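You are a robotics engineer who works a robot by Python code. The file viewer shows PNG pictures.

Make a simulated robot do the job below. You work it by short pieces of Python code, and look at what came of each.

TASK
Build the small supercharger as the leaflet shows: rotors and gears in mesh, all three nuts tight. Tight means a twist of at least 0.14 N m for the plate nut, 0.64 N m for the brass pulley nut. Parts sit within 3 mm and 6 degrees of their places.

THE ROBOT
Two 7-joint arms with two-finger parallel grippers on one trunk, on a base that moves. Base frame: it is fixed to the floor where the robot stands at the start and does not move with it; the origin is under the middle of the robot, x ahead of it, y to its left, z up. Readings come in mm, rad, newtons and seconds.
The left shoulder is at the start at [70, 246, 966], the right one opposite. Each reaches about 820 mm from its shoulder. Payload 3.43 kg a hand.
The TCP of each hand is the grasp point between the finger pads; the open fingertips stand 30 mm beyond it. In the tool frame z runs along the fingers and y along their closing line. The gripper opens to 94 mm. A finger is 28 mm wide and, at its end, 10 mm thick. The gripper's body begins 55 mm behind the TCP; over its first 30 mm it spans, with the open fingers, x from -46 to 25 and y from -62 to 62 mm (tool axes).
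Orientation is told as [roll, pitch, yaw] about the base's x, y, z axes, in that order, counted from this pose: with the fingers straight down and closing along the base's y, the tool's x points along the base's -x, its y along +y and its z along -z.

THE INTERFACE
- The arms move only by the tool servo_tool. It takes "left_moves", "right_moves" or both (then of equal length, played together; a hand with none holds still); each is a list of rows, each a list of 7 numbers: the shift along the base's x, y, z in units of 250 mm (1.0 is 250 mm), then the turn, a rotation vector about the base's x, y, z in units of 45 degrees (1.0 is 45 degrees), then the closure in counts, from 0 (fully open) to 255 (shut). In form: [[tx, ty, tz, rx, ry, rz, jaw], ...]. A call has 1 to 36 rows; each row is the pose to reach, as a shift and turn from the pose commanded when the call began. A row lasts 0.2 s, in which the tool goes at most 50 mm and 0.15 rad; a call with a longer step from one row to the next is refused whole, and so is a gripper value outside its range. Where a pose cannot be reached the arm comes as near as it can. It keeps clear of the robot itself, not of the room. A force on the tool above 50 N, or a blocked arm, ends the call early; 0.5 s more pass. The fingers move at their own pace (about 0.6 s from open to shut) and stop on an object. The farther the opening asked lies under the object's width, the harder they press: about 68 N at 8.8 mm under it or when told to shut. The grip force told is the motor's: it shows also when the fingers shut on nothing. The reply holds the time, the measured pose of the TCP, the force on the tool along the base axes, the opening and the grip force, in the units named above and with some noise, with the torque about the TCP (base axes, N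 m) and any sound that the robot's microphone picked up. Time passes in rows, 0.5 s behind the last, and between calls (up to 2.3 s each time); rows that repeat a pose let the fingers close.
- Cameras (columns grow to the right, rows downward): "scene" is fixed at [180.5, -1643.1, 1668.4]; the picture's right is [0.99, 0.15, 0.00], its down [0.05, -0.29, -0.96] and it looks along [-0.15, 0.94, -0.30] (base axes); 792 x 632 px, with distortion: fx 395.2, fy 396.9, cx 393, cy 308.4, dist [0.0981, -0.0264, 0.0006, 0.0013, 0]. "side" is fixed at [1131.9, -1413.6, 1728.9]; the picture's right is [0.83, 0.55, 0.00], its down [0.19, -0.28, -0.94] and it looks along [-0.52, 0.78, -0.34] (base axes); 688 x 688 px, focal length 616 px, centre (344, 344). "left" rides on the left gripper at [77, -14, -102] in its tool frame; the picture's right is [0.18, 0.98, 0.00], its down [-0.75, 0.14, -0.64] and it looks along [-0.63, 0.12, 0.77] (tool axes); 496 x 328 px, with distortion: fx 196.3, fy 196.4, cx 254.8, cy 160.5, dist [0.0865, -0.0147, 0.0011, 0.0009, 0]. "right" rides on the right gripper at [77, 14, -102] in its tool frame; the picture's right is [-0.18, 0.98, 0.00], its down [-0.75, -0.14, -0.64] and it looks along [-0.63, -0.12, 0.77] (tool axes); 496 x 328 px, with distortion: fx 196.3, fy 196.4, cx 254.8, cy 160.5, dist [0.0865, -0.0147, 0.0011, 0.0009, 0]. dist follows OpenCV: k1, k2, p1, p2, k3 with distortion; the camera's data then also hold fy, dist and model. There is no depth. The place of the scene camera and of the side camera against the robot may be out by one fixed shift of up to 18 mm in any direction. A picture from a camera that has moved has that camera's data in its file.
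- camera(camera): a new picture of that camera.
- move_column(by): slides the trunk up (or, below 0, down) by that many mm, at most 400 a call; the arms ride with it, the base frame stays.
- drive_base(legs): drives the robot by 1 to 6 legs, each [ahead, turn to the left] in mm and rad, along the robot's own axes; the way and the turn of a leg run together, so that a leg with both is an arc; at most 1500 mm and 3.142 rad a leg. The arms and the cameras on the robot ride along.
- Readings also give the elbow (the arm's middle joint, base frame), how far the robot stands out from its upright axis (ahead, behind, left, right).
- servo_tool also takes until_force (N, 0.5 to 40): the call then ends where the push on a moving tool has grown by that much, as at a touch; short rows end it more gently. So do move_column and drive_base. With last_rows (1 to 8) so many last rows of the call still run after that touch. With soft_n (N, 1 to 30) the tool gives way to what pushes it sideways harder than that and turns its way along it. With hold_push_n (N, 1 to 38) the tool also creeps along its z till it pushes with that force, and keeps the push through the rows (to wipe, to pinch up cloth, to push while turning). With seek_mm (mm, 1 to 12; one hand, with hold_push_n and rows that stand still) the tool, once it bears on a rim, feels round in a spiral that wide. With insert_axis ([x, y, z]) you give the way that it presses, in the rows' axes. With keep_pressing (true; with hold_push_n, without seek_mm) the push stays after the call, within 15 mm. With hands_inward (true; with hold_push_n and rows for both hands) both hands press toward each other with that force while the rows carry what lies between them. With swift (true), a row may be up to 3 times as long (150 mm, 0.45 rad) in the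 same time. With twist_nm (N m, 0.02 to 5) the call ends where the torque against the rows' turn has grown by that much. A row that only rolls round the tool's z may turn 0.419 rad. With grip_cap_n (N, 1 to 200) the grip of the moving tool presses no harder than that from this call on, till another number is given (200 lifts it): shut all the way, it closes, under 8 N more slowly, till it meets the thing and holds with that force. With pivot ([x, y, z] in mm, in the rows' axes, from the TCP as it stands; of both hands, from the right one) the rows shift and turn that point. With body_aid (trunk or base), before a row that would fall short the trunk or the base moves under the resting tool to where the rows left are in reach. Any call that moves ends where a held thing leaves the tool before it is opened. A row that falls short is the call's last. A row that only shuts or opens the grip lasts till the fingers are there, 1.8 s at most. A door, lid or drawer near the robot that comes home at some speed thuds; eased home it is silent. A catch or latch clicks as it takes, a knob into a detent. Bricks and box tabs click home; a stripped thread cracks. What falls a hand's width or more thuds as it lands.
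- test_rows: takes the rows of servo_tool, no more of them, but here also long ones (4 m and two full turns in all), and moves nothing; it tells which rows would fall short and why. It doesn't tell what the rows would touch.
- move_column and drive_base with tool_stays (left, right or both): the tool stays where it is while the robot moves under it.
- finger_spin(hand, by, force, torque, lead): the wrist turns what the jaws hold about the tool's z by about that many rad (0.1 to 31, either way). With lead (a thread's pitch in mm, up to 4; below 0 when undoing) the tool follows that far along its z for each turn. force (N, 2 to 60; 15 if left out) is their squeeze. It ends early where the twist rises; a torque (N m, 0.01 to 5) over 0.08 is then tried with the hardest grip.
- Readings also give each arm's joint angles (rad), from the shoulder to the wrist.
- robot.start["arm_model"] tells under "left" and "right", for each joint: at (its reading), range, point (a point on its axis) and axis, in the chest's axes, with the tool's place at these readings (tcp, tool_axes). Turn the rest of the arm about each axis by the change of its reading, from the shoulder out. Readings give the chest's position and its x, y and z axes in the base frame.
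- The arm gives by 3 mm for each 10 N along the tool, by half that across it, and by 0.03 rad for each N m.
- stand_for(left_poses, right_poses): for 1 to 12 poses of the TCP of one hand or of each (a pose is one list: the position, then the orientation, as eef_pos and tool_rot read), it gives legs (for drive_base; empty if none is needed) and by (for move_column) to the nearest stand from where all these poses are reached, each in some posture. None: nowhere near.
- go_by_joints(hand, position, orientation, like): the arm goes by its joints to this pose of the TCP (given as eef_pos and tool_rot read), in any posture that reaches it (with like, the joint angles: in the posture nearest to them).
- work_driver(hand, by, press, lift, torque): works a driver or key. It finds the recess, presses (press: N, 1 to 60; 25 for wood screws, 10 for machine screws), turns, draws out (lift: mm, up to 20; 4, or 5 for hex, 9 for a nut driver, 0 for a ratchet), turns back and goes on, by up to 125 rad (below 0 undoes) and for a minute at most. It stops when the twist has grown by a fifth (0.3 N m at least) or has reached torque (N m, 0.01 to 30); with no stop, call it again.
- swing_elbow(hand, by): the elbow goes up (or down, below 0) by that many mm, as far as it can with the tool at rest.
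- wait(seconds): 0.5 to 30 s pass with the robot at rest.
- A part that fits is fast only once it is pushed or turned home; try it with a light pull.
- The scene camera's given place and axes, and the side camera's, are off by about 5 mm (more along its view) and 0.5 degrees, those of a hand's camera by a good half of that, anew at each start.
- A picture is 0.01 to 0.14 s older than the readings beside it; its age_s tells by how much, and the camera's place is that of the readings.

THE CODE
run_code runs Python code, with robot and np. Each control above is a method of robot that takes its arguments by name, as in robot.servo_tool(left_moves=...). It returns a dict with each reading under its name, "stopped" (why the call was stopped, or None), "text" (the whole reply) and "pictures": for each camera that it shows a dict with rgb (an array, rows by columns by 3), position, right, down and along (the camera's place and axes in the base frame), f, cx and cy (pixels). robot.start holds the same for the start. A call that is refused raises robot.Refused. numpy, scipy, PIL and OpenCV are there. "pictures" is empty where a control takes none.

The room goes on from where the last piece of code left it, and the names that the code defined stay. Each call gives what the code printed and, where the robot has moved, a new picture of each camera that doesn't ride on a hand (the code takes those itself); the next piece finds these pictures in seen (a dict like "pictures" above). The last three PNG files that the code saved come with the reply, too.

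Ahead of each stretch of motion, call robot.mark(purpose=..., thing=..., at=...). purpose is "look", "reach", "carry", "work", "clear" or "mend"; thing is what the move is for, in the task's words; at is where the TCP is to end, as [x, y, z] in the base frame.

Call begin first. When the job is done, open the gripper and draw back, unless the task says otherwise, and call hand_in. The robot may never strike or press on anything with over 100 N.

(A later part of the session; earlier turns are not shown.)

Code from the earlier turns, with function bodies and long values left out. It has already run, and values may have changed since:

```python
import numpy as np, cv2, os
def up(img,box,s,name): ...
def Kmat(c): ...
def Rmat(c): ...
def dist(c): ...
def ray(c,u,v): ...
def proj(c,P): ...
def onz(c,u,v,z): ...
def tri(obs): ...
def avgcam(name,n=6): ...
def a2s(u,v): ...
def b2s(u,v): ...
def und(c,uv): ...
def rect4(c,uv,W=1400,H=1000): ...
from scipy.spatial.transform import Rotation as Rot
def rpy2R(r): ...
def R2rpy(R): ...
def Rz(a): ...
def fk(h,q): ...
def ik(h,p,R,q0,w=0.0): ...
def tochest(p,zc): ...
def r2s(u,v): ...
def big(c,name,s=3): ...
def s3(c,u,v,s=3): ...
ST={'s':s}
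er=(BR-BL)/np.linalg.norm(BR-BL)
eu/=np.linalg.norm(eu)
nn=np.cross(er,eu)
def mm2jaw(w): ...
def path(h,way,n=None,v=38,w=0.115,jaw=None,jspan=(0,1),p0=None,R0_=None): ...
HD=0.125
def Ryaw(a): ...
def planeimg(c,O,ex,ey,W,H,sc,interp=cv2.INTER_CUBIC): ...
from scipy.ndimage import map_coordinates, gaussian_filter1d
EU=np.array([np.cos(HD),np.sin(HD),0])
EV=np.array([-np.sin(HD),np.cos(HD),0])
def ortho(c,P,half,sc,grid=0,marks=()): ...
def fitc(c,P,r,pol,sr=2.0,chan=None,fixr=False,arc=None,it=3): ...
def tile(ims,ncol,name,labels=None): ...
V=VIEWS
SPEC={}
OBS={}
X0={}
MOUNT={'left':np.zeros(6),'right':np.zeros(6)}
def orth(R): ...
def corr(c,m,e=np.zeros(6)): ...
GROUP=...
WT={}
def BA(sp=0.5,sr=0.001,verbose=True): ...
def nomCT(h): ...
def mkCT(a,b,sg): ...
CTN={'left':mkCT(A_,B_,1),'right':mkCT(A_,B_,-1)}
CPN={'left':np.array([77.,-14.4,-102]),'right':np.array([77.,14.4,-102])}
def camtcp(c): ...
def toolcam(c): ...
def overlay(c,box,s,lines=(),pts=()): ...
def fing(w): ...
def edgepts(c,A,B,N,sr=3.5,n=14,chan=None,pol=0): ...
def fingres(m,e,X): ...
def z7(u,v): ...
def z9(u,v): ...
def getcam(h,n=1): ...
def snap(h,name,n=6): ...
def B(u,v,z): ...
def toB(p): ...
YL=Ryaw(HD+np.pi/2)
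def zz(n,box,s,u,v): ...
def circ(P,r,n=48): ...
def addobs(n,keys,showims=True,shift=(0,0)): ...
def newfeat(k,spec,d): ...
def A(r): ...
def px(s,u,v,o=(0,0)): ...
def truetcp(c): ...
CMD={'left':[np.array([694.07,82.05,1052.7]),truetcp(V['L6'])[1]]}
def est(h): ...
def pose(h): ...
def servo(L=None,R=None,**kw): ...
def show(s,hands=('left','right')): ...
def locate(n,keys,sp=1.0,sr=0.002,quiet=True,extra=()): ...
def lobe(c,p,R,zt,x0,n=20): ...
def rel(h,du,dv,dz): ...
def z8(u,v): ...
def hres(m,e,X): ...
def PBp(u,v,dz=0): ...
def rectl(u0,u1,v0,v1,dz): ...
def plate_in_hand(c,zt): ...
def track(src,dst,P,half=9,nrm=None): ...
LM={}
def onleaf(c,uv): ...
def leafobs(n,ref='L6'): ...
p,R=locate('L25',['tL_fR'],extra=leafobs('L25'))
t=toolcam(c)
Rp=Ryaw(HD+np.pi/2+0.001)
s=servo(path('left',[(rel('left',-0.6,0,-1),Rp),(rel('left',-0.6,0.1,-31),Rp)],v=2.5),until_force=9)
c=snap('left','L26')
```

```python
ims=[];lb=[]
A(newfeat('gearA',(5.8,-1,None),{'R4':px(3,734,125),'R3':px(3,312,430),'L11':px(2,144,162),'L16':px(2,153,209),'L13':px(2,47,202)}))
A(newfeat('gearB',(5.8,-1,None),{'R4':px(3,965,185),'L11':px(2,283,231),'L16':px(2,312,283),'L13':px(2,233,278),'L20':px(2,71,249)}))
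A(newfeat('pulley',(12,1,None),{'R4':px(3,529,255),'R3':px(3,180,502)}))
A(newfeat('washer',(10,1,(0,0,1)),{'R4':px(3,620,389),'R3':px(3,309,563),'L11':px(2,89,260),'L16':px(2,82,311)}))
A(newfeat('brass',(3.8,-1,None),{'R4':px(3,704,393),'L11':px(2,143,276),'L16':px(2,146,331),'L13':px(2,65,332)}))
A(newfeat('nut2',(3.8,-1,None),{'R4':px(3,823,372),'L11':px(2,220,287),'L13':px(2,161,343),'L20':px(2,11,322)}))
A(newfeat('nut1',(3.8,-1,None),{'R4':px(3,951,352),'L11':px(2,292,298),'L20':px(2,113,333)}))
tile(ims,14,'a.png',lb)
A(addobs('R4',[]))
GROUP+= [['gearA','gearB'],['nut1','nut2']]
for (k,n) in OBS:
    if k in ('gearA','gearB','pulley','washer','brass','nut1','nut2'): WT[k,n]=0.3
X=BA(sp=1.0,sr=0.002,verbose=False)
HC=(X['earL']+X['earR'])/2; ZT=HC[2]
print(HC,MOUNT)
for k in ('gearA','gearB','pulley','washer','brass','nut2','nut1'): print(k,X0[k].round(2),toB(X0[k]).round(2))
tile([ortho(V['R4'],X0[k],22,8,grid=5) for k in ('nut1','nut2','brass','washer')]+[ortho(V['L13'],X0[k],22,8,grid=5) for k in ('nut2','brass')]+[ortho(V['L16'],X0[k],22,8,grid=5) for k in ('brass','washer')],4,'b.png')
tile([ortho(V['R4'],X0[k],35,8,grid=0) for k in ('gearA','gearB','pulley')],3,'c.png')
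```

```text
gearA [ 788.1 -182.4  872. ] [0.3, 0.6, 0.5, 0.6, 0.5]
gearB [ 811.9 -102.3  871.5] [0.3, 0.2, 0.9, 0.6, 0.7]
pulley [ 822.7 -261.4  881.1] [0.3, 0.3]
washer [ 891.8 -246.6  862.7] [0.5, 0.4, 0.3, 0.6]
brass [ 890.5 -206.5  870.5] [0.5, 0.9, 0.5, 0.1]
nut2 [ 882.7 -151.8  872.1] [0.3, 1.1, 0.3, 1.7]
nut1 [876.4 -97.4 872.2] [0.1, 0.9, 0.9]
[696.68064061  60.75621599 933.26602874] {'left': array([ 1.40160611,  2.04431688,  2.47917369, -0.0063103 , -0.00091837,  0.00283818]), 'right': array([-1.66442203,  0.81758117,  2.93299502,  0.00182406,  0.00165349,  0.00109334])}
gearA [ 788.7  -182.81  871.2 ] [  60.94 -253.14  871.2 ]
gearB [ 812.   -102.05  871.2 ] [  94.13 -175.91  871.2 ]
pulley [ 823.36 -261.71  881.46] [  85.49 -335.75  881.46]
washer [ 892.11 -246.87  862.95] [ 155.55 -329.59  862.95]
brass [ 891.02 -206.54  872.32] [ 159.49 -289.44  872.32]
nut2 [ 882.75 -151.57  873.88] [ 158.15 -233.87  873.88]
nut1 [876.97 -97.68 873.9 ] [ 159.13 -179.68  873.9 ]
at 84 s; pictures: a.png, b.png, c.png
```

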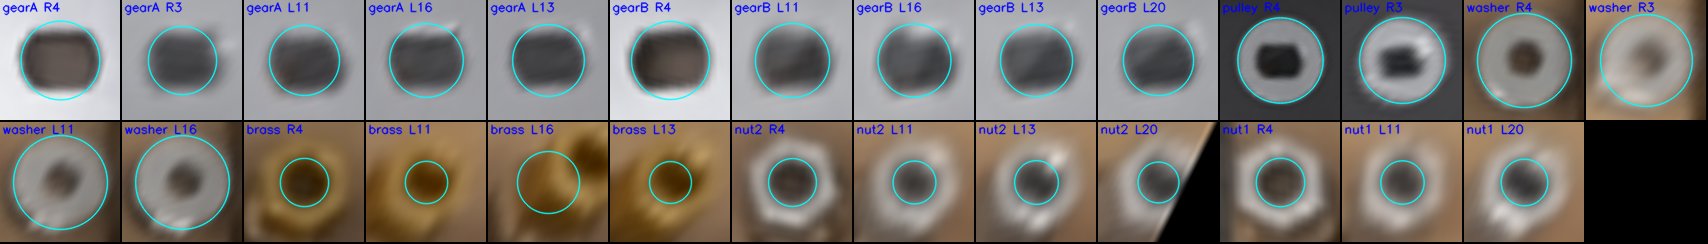

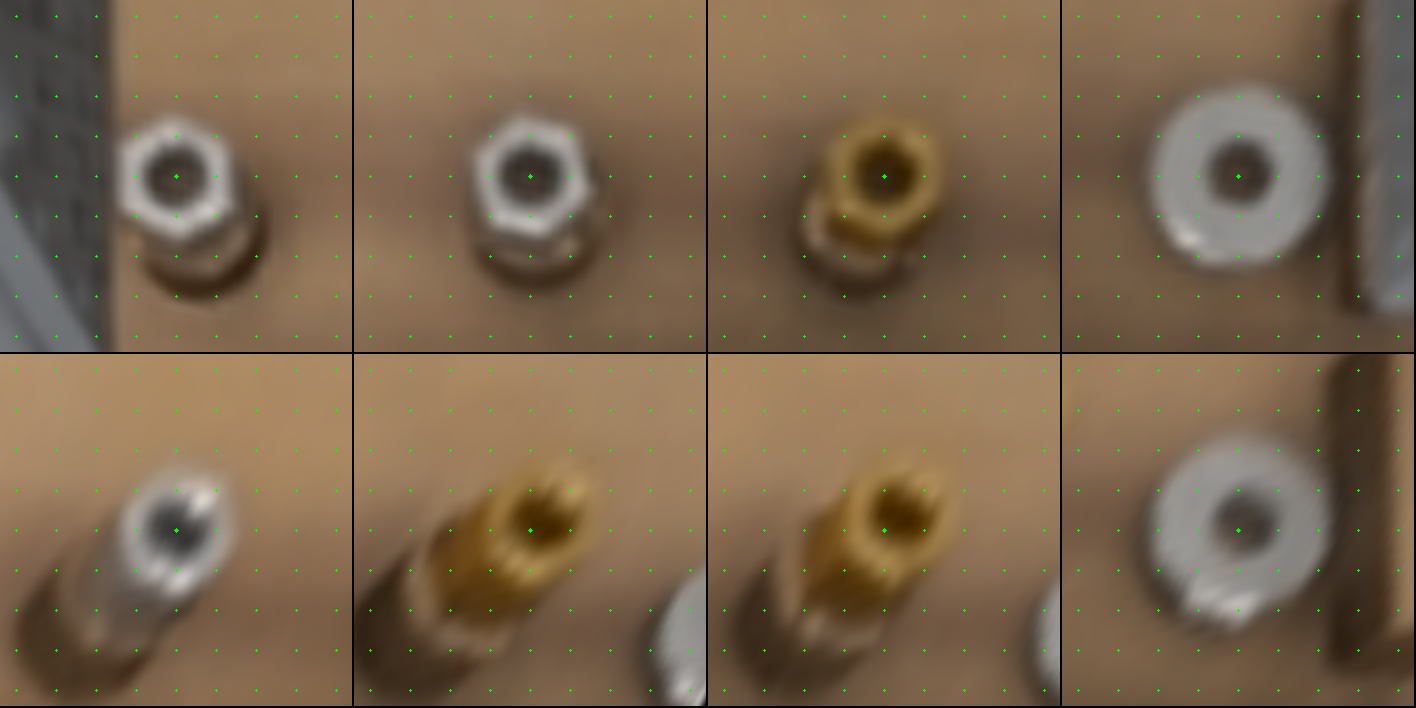

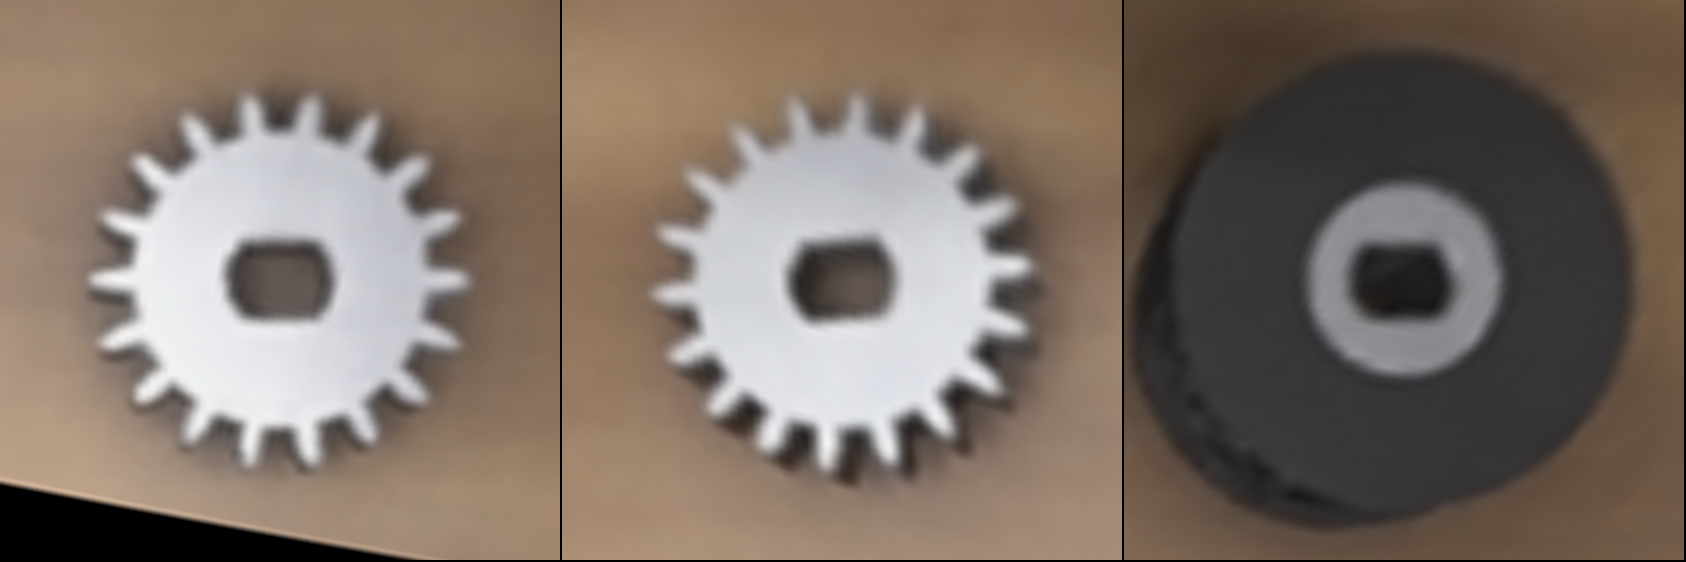

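```python
def Rtilt(a): return Rot.from_rotvec(-EU*a).as_matrix()@YL
for a in (55,62,70,80):
    Rw=Rtilt(np.radians(a)); 
    for tp in (B(0,150,965),B(0,40,978)):
        rows=path('left',[(rel('left',0,0,60),YL),(B(0,120,1030),Rtilt(0.3)),(tp,Rw)])
        q,e=ik('left',Rz(-0.1227)@(tp-np.array(ST['s']['chest position'])),Rz(-0.1227)@Rw,np.array(ST['s']['left_joint angles']),0.3)
        d=dict(V['L26']); d['p_raw']=tp+Rw@CPN['left']; d['R_raw']=CTN['left']@Rw.T; d=corr(d,MOUNT['left'])
        print(a,toB(tp),Rw[:,2].round(2),q.round(2),round(e,1),robot.test_rows(left_moves=rows)['text'][:150],toB(d['position']).round(),proj(d,[B(-46,0,958),B(46,0,958),B(0,22,992),B(0,22,1030)]).round().tolist())
```

```text
55 [ -0. 150. 965.] [ 0.1  -0.81 -0.57] [ 1.54  1.29  1.32  2.1   2.11  0.9  -1.48] 0.0 every row is in reach [  12.  191. 1084.] [[323.0, -3.0], [216.0, -32.0], [281.0, -51.0], [305.0, -162.0]]
55 [ -0.  40. 978.] [ 0.1  -0.81 -0.57] [ 1.43  1.    1.48  2.11  1.86  0.73 -1.01] 0.0 every row is in reach [  12.   81. 1097.] [[310.0, 120.0], [195.0, 99.0], [259.0, 114.0], [275.0, 69.0]]
62 [ -0. 150. 965.] [ 0.11 -0.88 -0.47] [ 1.45  1.31  1.37  2.07  2.29  0.88 -1.67] 0.0 every row is in reach [  12.  205. 1078.] [[313.0, 19.0], [216.0, -5.0], [275.0, -24.0], [293.0, -115.0]]
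62 [ -0.  40. 978.] [ 0.11 -0.88 -0.47] [ 1.29  1.03  1.58  2.09  2.    0.68 -1.18] 0.0 every row is in reach [  12.   95. 1091.] [[307.0, 125.0], [195.0, 105.0], [259.0, 114.0], [275.0, 61.0]]
70 [ -0. 150. 965.] [ 0.12 -0.93 -0.34] [ 1.34  1.31  1.42  2.03  2.49  0.89 -1.89] 0.0 every row is in reach [  12.  220. 1069.] [[304.0, 42.0], [217.0, 22.0], [269.0, 2.0], [283.0, -71.0]]
70 [ -0.  40. 978.] [ 0.12 -0.93 -0.34] [ 1.09  1.04  1.73  2.07  2.16  0.67 -1.39] 0.0 every row is in reach [  12.  110. 1082.] [[305.0, 132.0], [195.0, 113.0], [258.0, 114.0], [274.0, 55.0]]
80 [ -0. 150. 965.] [ 0.12 -0.98 -0.17] [ 1.2   1.29  1.48  1.97  2.71  0.96 -2.16] 0.0 every row is in reach [  12.  237. 1056.] [[295.0, 67.0], [216.0, 50.0], [263.0, 31.0], [274.0, -27.0]]
80 [ -0.  40. 978.] [ 0.12 -0.98 -0.17] [ 0.81  1.01  1.96  2.03  2.3   0.71 -1.65] 0.0 every row is in reach [  12.  127. 1069.] [[302.0, 140.0], [195.0, 122.0], [257.0, 115.0], [272.0, 52.0]]
at 84 s; pictures: scene, side
```

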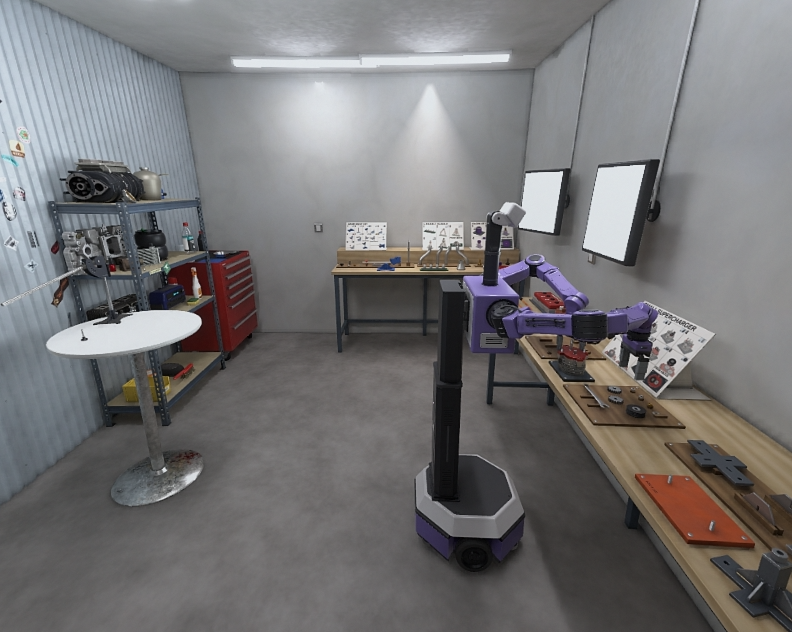

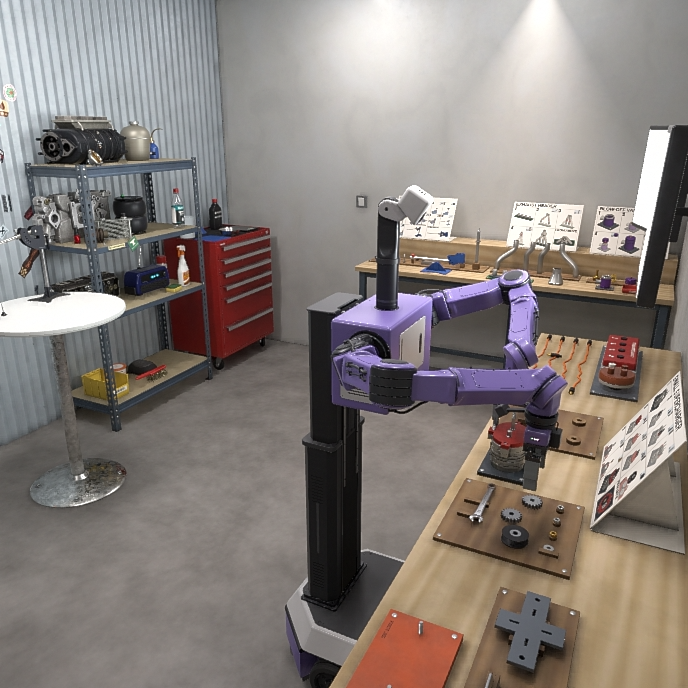

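```python
robot.mark(purpose='clear',thing='red plate',at=list(B(0,142,963)))
s=servo(path('left',[(pose('left')[0],None)],n=1,jaw=0))
CMD['right']=list(truetcp(V['R4']))
N1=X0['nut1']*[1,1,0]; YN=Ryaw(HD+0.04)
ll=path('left',[(rel('left',0,2,20),YL),(B(0,80,1005),Rtilt(0.2)),(B(0,135,990),Rtilt(0.8)),(B(0,142,963),Rtilt(np.radians(80)))],w=0.12)
rr=path('right',[(N1+[-8,-10,965],YN),(N1+[0,0,922],YN)],n=len(ll),jaw=mm2jaw(26),jspan=(0.1,0.7))
robot.mark(purpose='reach',thing='plate nut',at=list(N1+[0,0,922]))
s=servo(ll,rr); show(s)
big(snap('left','L27'),'a.png',3); c=snap('right','R5'); big(c,'b.png',3)
```

```text
t 88.1 stopped: None []
left B [ -0.3 142.  963.4] [-0.032  1.384  1.537] est-cmd [-0.3 -0.   0.4] F [0.3, 0.4, 0.0] T [-0.01, -0.01, 0.0] open 93.9 g 0.1 q [ 1.21  1.27  1.47  1.98  2.7   0.92 -2.15]
right B [ 158.6 -180.5  922. ] [-0.002  0.001  0.037] est-cmd [-0.5 -0.8 -0. ] F [-0.4, 0.1, -0.7] T [0.01, 0.0, -0.02] open 25.8 g 0.1 q [ 1.73  0.6   1.18  1.4  -0.93 -1.55  1.17]
at 88 s; pictures: scene, side, a.png, b.png
```

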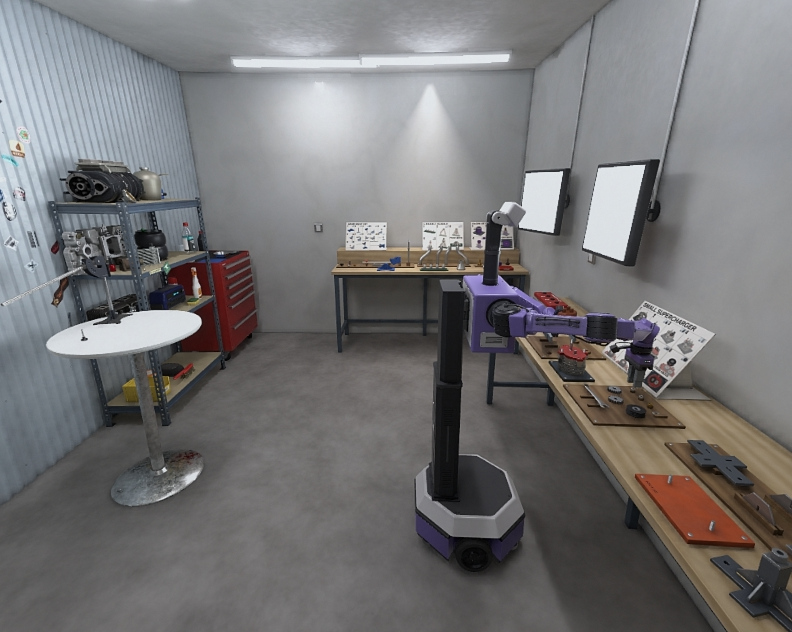

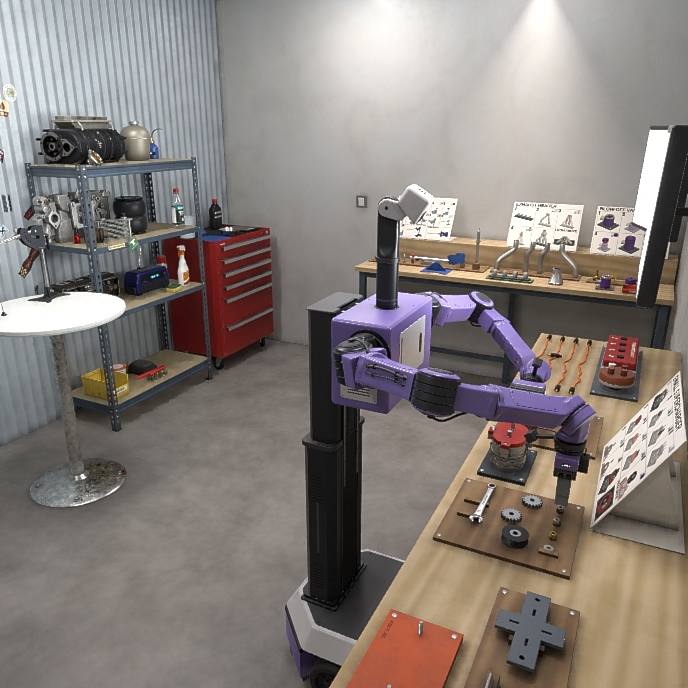

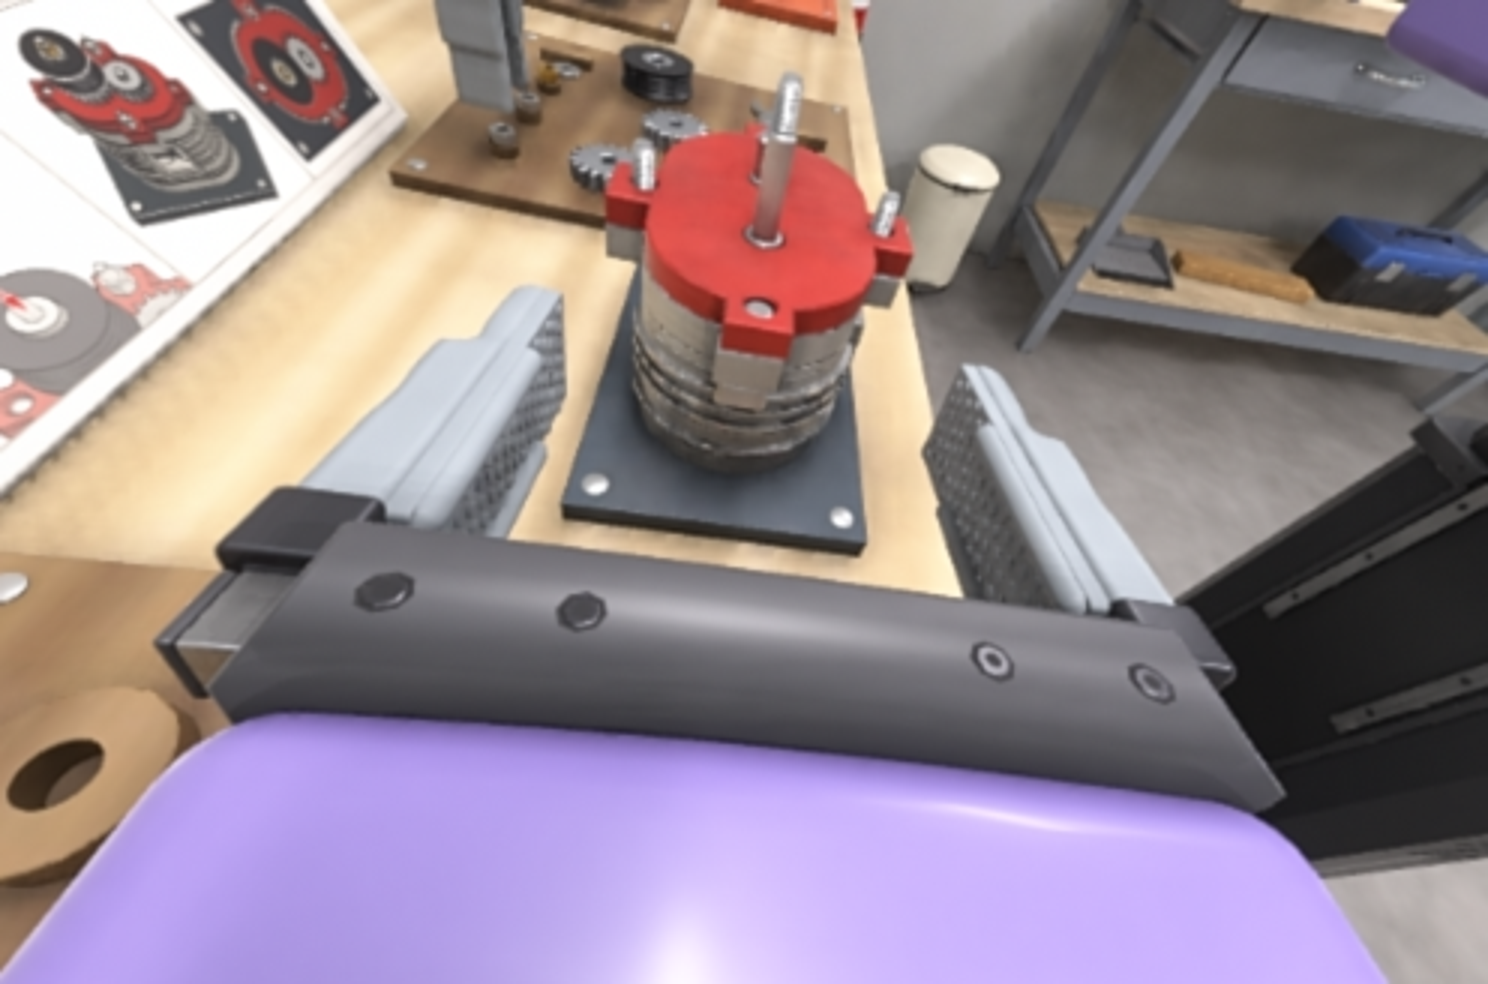

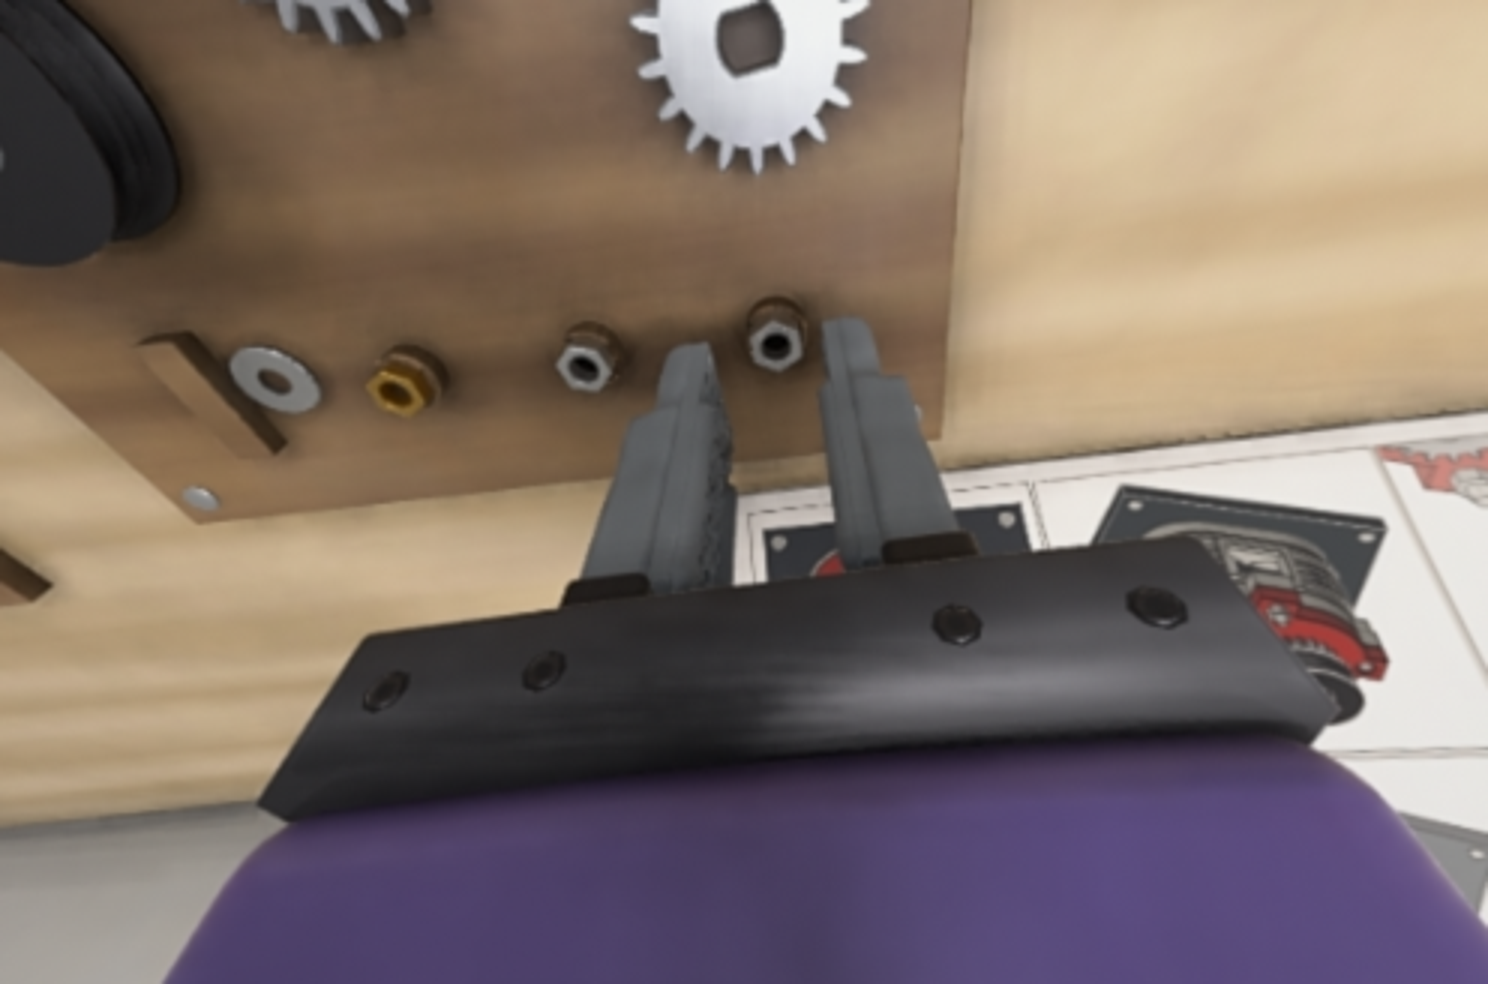

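```python
ims=[];lb=[]
del OBS['brass','L16']; del OBS['nut2','L20']
SPEC['gearB']=(6.3,-1,None); SPEC['washer']=(11,1,(0,0,1))
A(addobs('R5',['gearB','nut1','nut2','brass','washer','tR_fR']))
A(addobs('L27',['b_nL','b_fL','tR_fL']))
for k in ('b_nL','b_fL'): WT[k,'L27']=0.4
WT['tR_fL','L27']=1.0; WT['tR_fR','R5']=0.6; WT['gearB','R5']=0.5
tile(ims,14,'a.png',lb)
X=BA(sp=1.0,sr=0.002,verbose=False)
HC=(X['earL']+X['earR'])/2; ZT=HC[2]
print(HC,MOUNT)
for k in ('gearA','gearB','pulley','washer','brass','nut2','nut1','studN','tR_fR'): print(k,X0[k].round(2),toB(X0[k]).round(2))
print('R5 tcp',toB(truetcp(V['R5'])[0]))
def hexl(P,af,ang): return [np.array(P,float)+af/np.sqrt(3)*(EU*np.cos(ang+i*np.pi/3)+EV*np.sin(ang+i*np.pi/3)) for i in range(7)]
def fithex(c,P,af=13,chan=None):
    g=c['rgb'].astype(float); g=g.mean(2) if chan is None else g@np.array(chan,float)
    th=np.linspace(0,2*np.pi,120,endpoint=False); D=np.outer(np.cos(th),EU)+np.outer(np.sin(th),EV)
    uv=proj(c,P+D*af*0.545); I=map_coordinates(g,[uv[:,1],uv[:,0]],order=3)
    return np.angle((I*np.exp(6j*th)).sum())/6
ims=[]
for k in ('nut1','nut2','brass'):
    a=fithex(V['R5'],X0[k]); print(k,a,fithex(V['R4'],X0[k]))
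    u,v=proj(V['R5'],X0[k]-[0,0,6])[0].round().astype(int); P=X0[k]
    ims.append(overlay(V['R5'],(u-20,v-20,u+20,v+20),14,[hexl(P,13,a),hexl(P-[0,0,8],13,a),circ(P-[0,0,8],8),circ([P[0],P[1],858],8)]))
for k in ('nut1','nut2','brass'):
    u,v=proj(V['R5'],X0[k]-[0,0,6])[0].round().astype(int)
    ims.append(overlay(V['R5'],(u-20,v-20,u+20,v+20),14))
tile(ims,3,'b.png')
up(V['L27']['rgb'],(140,0,320,130),9,'c.png')
```

```text
R5 gearB [-1.38 -0.03] 6.72 0.11
R5 nut1 [-1.39  0.15] 4.03 0.06
R5 nut2 [-1.27  0.02] 4.02 0.07
R5 brass [-1.24 -0.64] 4.12 0.1
R5 washer [-1.19  0.94] 10.89 0.17
R5 tR_fR [-1.81  0.43] 4.88 0.13
L27 b_nL [-0.16 -1.36] 4.89 0.09
L27 b_fL [ 0.16 -1.42] 5.04 0.07
L27 tR_fL [ 1.54 -2.36] 2.5 0.16
[696.58662044  60.69539384 933.4901843 ] {'left': array([ 1.39646823,  2.12209473,  2.2723225 , -0.0062479 , -0.0009174 ,  0.00254425]), 'right': array([-1.62070645,  0.99351289,  2.71076514,  0.0016227 ,  0.00188823,  0.00086504])}
gearA [ 788.33 -182.64  871.61] [  60.69 -252.88  871.61]
gearB [ 811.62 -101.97  871.61] [  93.85 -175.73  871.61]
pulley [ 823.17 -261.86  881.42] [  85.38 -335.82  881.42]
washer [ 892.45 -247.24  862.23] [ 155.95 -329.96  862.23]
brass [ 890.32 -206.49  873.57] [ 158.91 -289.26  873.57]
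nut2 [ 882.38 -151.56  874.43] [ 157.88 -233.76  874.43]
nut1 [876.52 -97.54 874.44] [ 158.8  -179.43  874.44]
studN [651.03  55.06 958.84] [-45.91   0.08 958.84]
tR_fR [ 940.73 -299.94  859.37] [ 197.28 -388.26  859.37]
R5 tcp [ 158.82291355 -180.16300471  921.77645108]
nut1 0.003302931508689364 -0.0020380982946646207
nut2 0.2320389952275085 0.23565544230436286
brass -0.03973883106468462 0.0742938352544524
at 88 s; pictures: a.png, b.png, c.png
```

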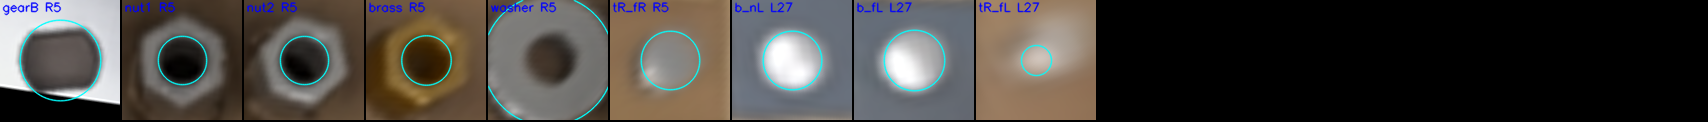

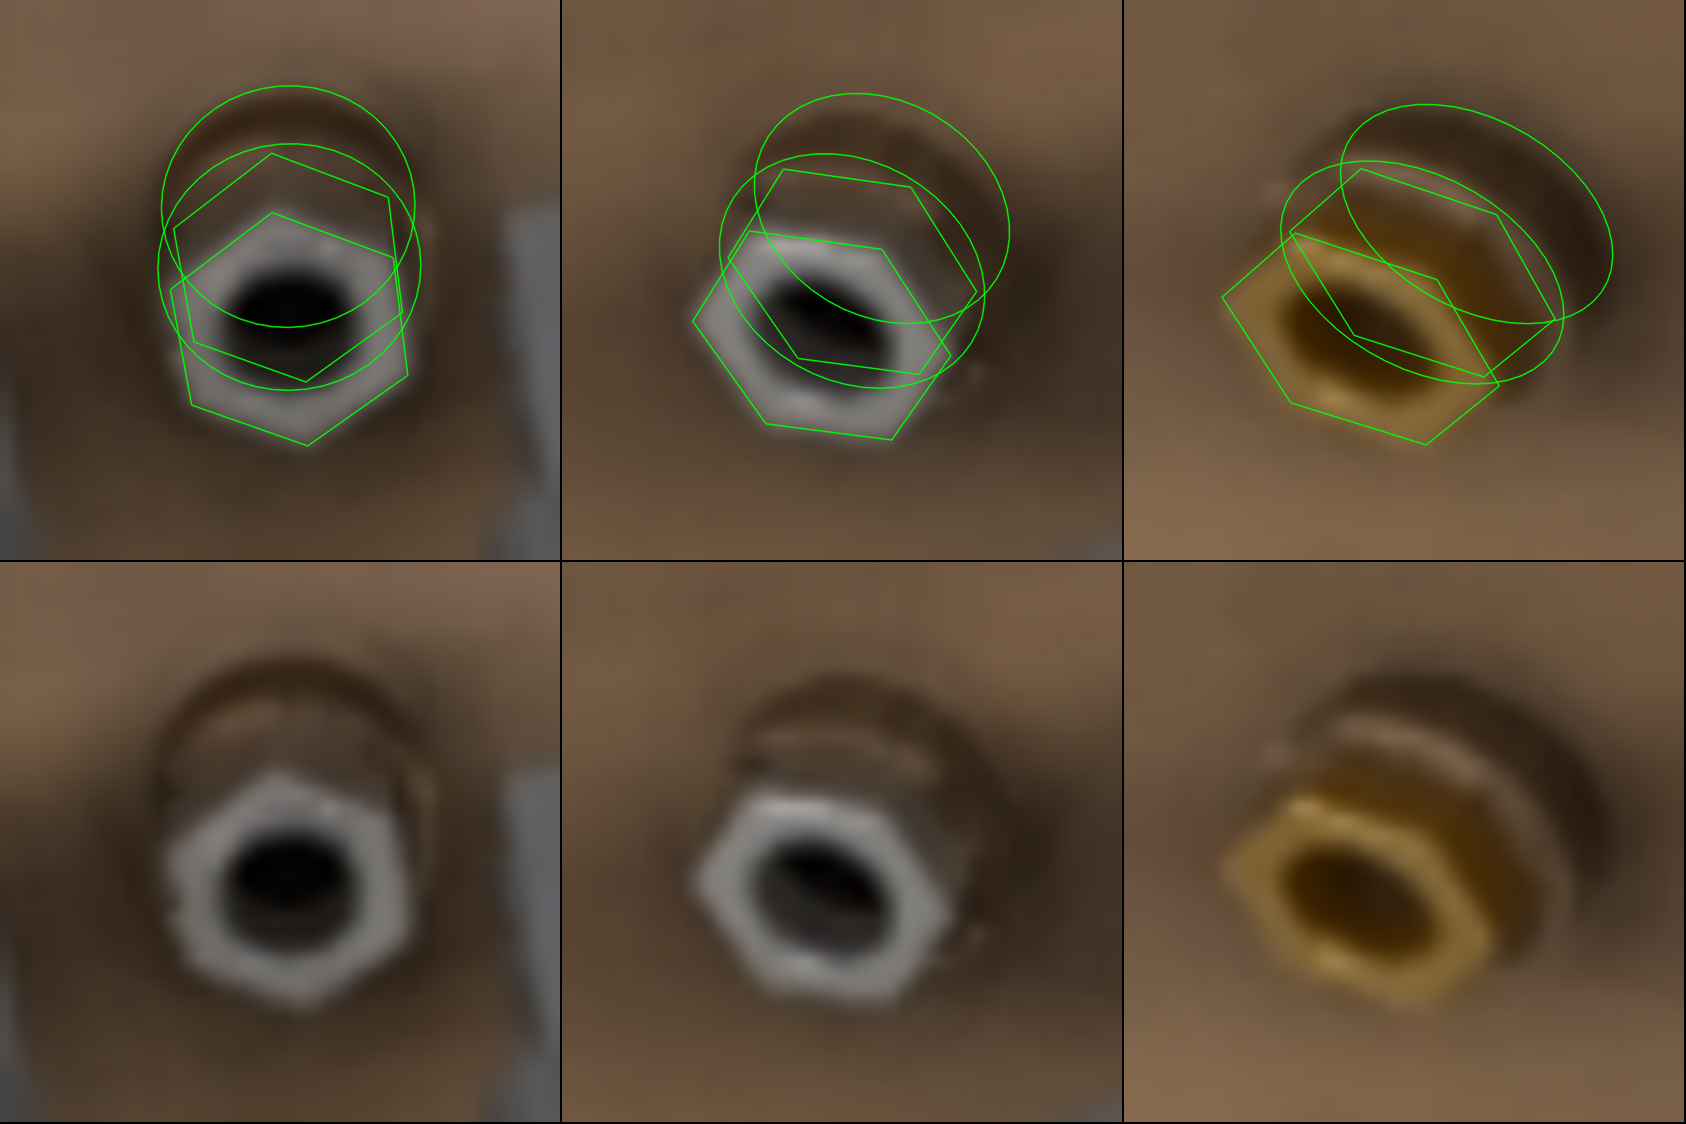

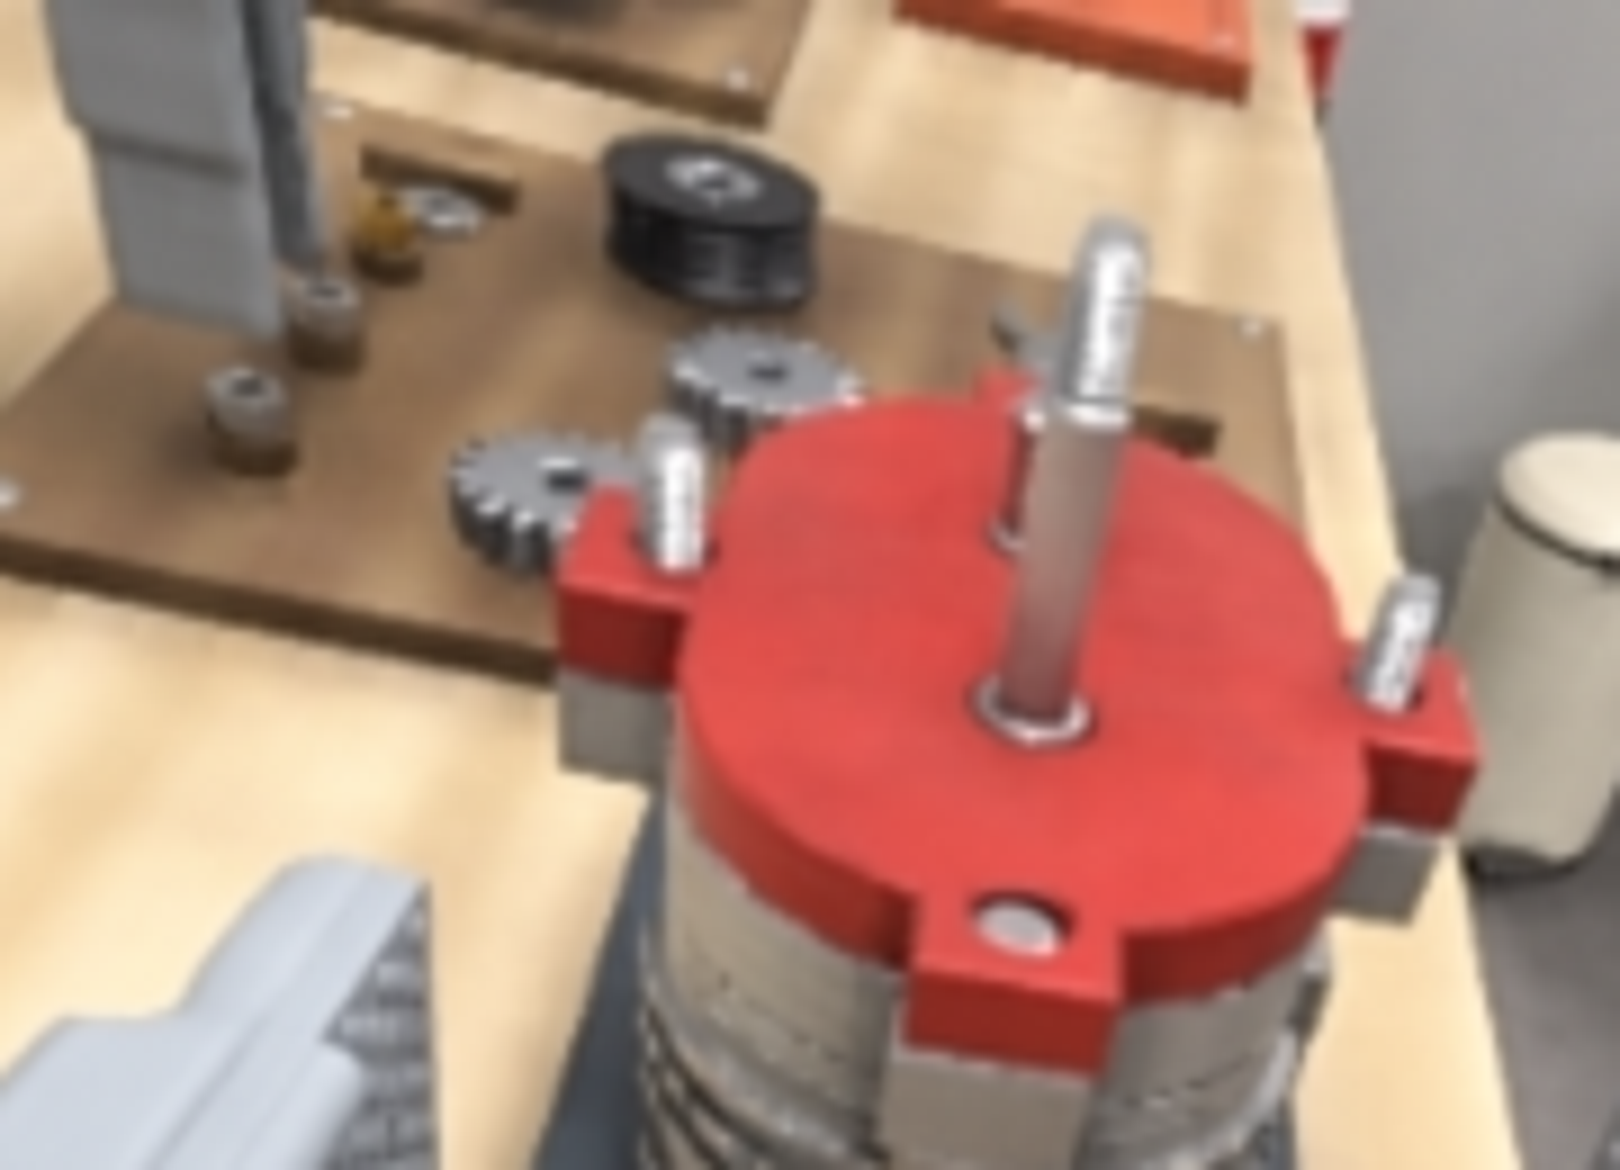

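```python
CMD['right']=list(truetcp(V['R5'])); Y0=Ryaw(HD)
N1=X0['nut1']*[1,1,0]
robot.mark(purpose='reach',thing='plate nut',at=list(N1+[0,0,899.5]))
s=servo(R=path('right',[(N1+[0,0,912],Y0),(N1+[0,0,899.5],Y0)],v=7,jaw=mm2jaw(22))); show(s,['right'])
c=snap('right','R6'); p,R=locate('R6',['nut1','nut2','brass','washer','tR_fR'])
print('nut in tool',(R.T@(X0['nut1']-p)).round(2))
up(c['rgb'],(215,90,300,160),10,'a.png')
```

```text
t 89.5 stopped: None []
right B [ 160.6 -178.1  900.8] [-0.002  0.001  0.004] est-cmd [1.8 1.3 1.3] F [-0.4, 0.4, -0.2] T [0.02, 0.03, 0.02] open 22.9 g 0.1 q [ 1.7   0.58  1.16  1.38 -0.96 -1.49  1.18]
R6 TCP B [ 159.46 -178.6   899.67] [-0.0015  0.0023  0.0035] vs cmd [0.66 0.83 0.17] [('nut1', 4.1, [0.0, 0.0]), ('nut2', 4.1, [-0.1, -0.0]), ('brass', 4.0, [0.3, -0.2]), ('washer', 11.0, [-0.0, 0.0]), ('tR_fR', 4.9, [0.2, -0.2])]
nut in tool [ 0.61 -0.79 25.24]
at 90 s; pictures: scene, side, a.png
```

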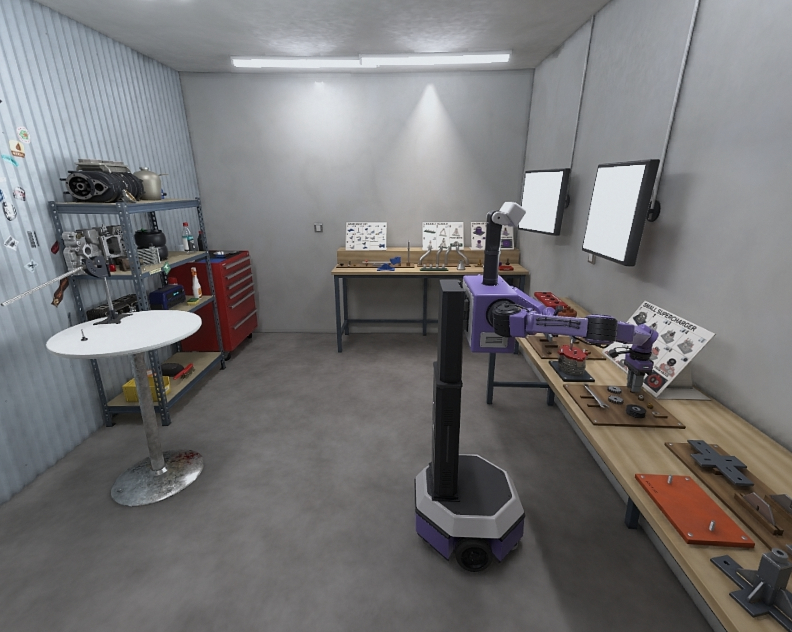

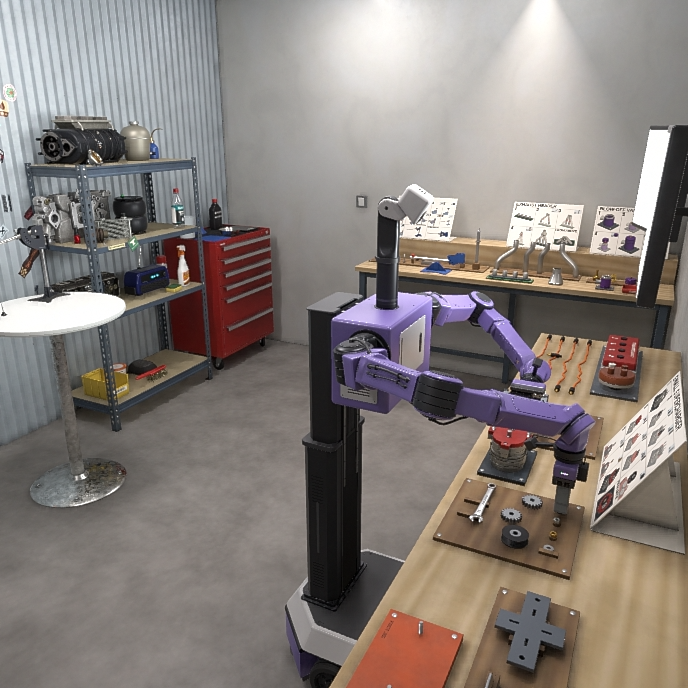

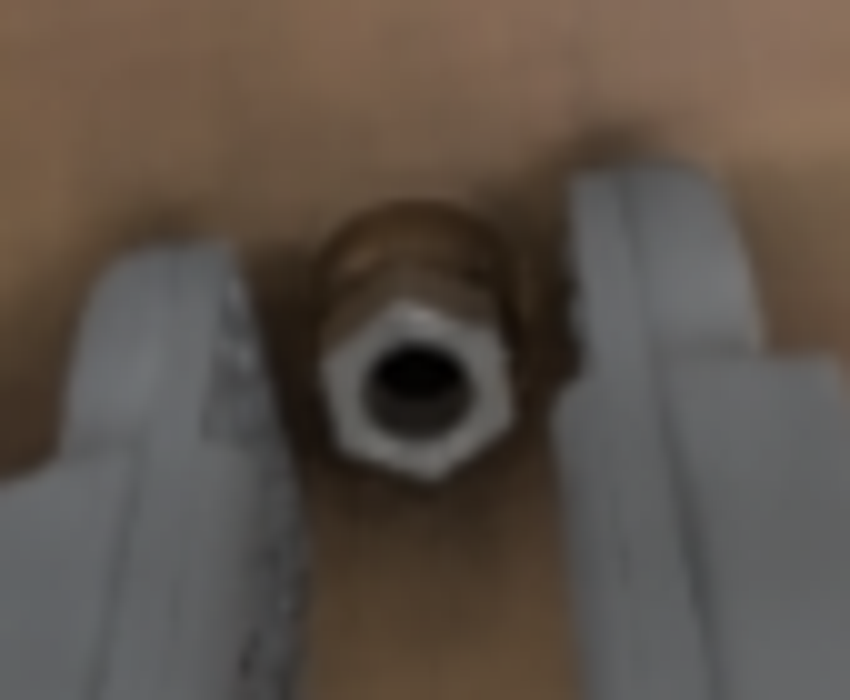

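```python
CMD['right']=[p.copy(),R.copy()]
s=servo(R=path('right',[(N1+[0,0,899.3],Y0)],n=3,jaw=255,jspan=(0.45,1))); show(s,['right'])
c=snap('right','R7'); p,R=locate('R7',['nut2','brass','washer','tR_fR'])
zt=p[2]-X0['nut1'][2]
q,r,res=fitc(toolcam(c),[0,0,zt],4,-1); print('nut in hand',q.round(2),r,res)
up(c['rgb'],(215,90,300,160),10,'a.png')
if 10<s['right_opening']<13.6:
    CMD['right'][0]=(p+CMD['right'][0])/2
    robot.mark(purpose='carry',thing='plate nut',at=list(B(46,0,996)))
    p0=pose('right')[0]
    s=servo(R=path('right',[((p0[0],p0[1],925),Y0),(B(125,-130,990),Y0),(B(60,-25,1018),Y0),(B(46,0,1008),Y0),(B(46,0,996),Y0)],v=36)); show(s,['right'])
    c=snap('right','R8'); big(c,'b.png',3); big(snap('left','L28'),'c.png',3)
```

```text
t 90.2 stopped: None []
right B [ 158.6 -180.   898.9] [-0.003  0.001  0.003] est-cmd [-0.2 -0.5 -0.4] F [-0.4, -0.1, 0.2] T [0.0, -0.01, 0.0] open 11.8 g 67.3 q [ 1.7   0.58  1.15  1.38 -0.96 -1.49  1.18]
R7 TCP B [ 158.67 -180.05  898.8 ] [-0.0032  0.0016  0.0026] vs cmd [-0.12 -0.62 -0.5 ] [('nut2', 4.1, [-0.0, 0.0]), ('brass', 4.1, [0.1, -0.1]), ('washer', 10.9, [-0.1, 0.0]), ('tR_fR', 5.0, [0.3, -0.1])]
nut in hand [ 0.65  0.04 24.37] 3.915760911640805 0.10327765582431249
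t 93.0 stopped: None []
right B [ 46.3  -0.5 997.6] [-0.003 -0.     0.003] est-cmd [ 0.3 -0.5  1.6] F [-0.6, -0.1, -0.1] T [-0.01, -0.02, -0.04] open 11.7 g 68.5 q [ 1.96  0.31  1.2   1.68 -0.76 -1.56  1.7 ]
at 93 s; pictures: scene, side, a.png, b.png, c.png
```

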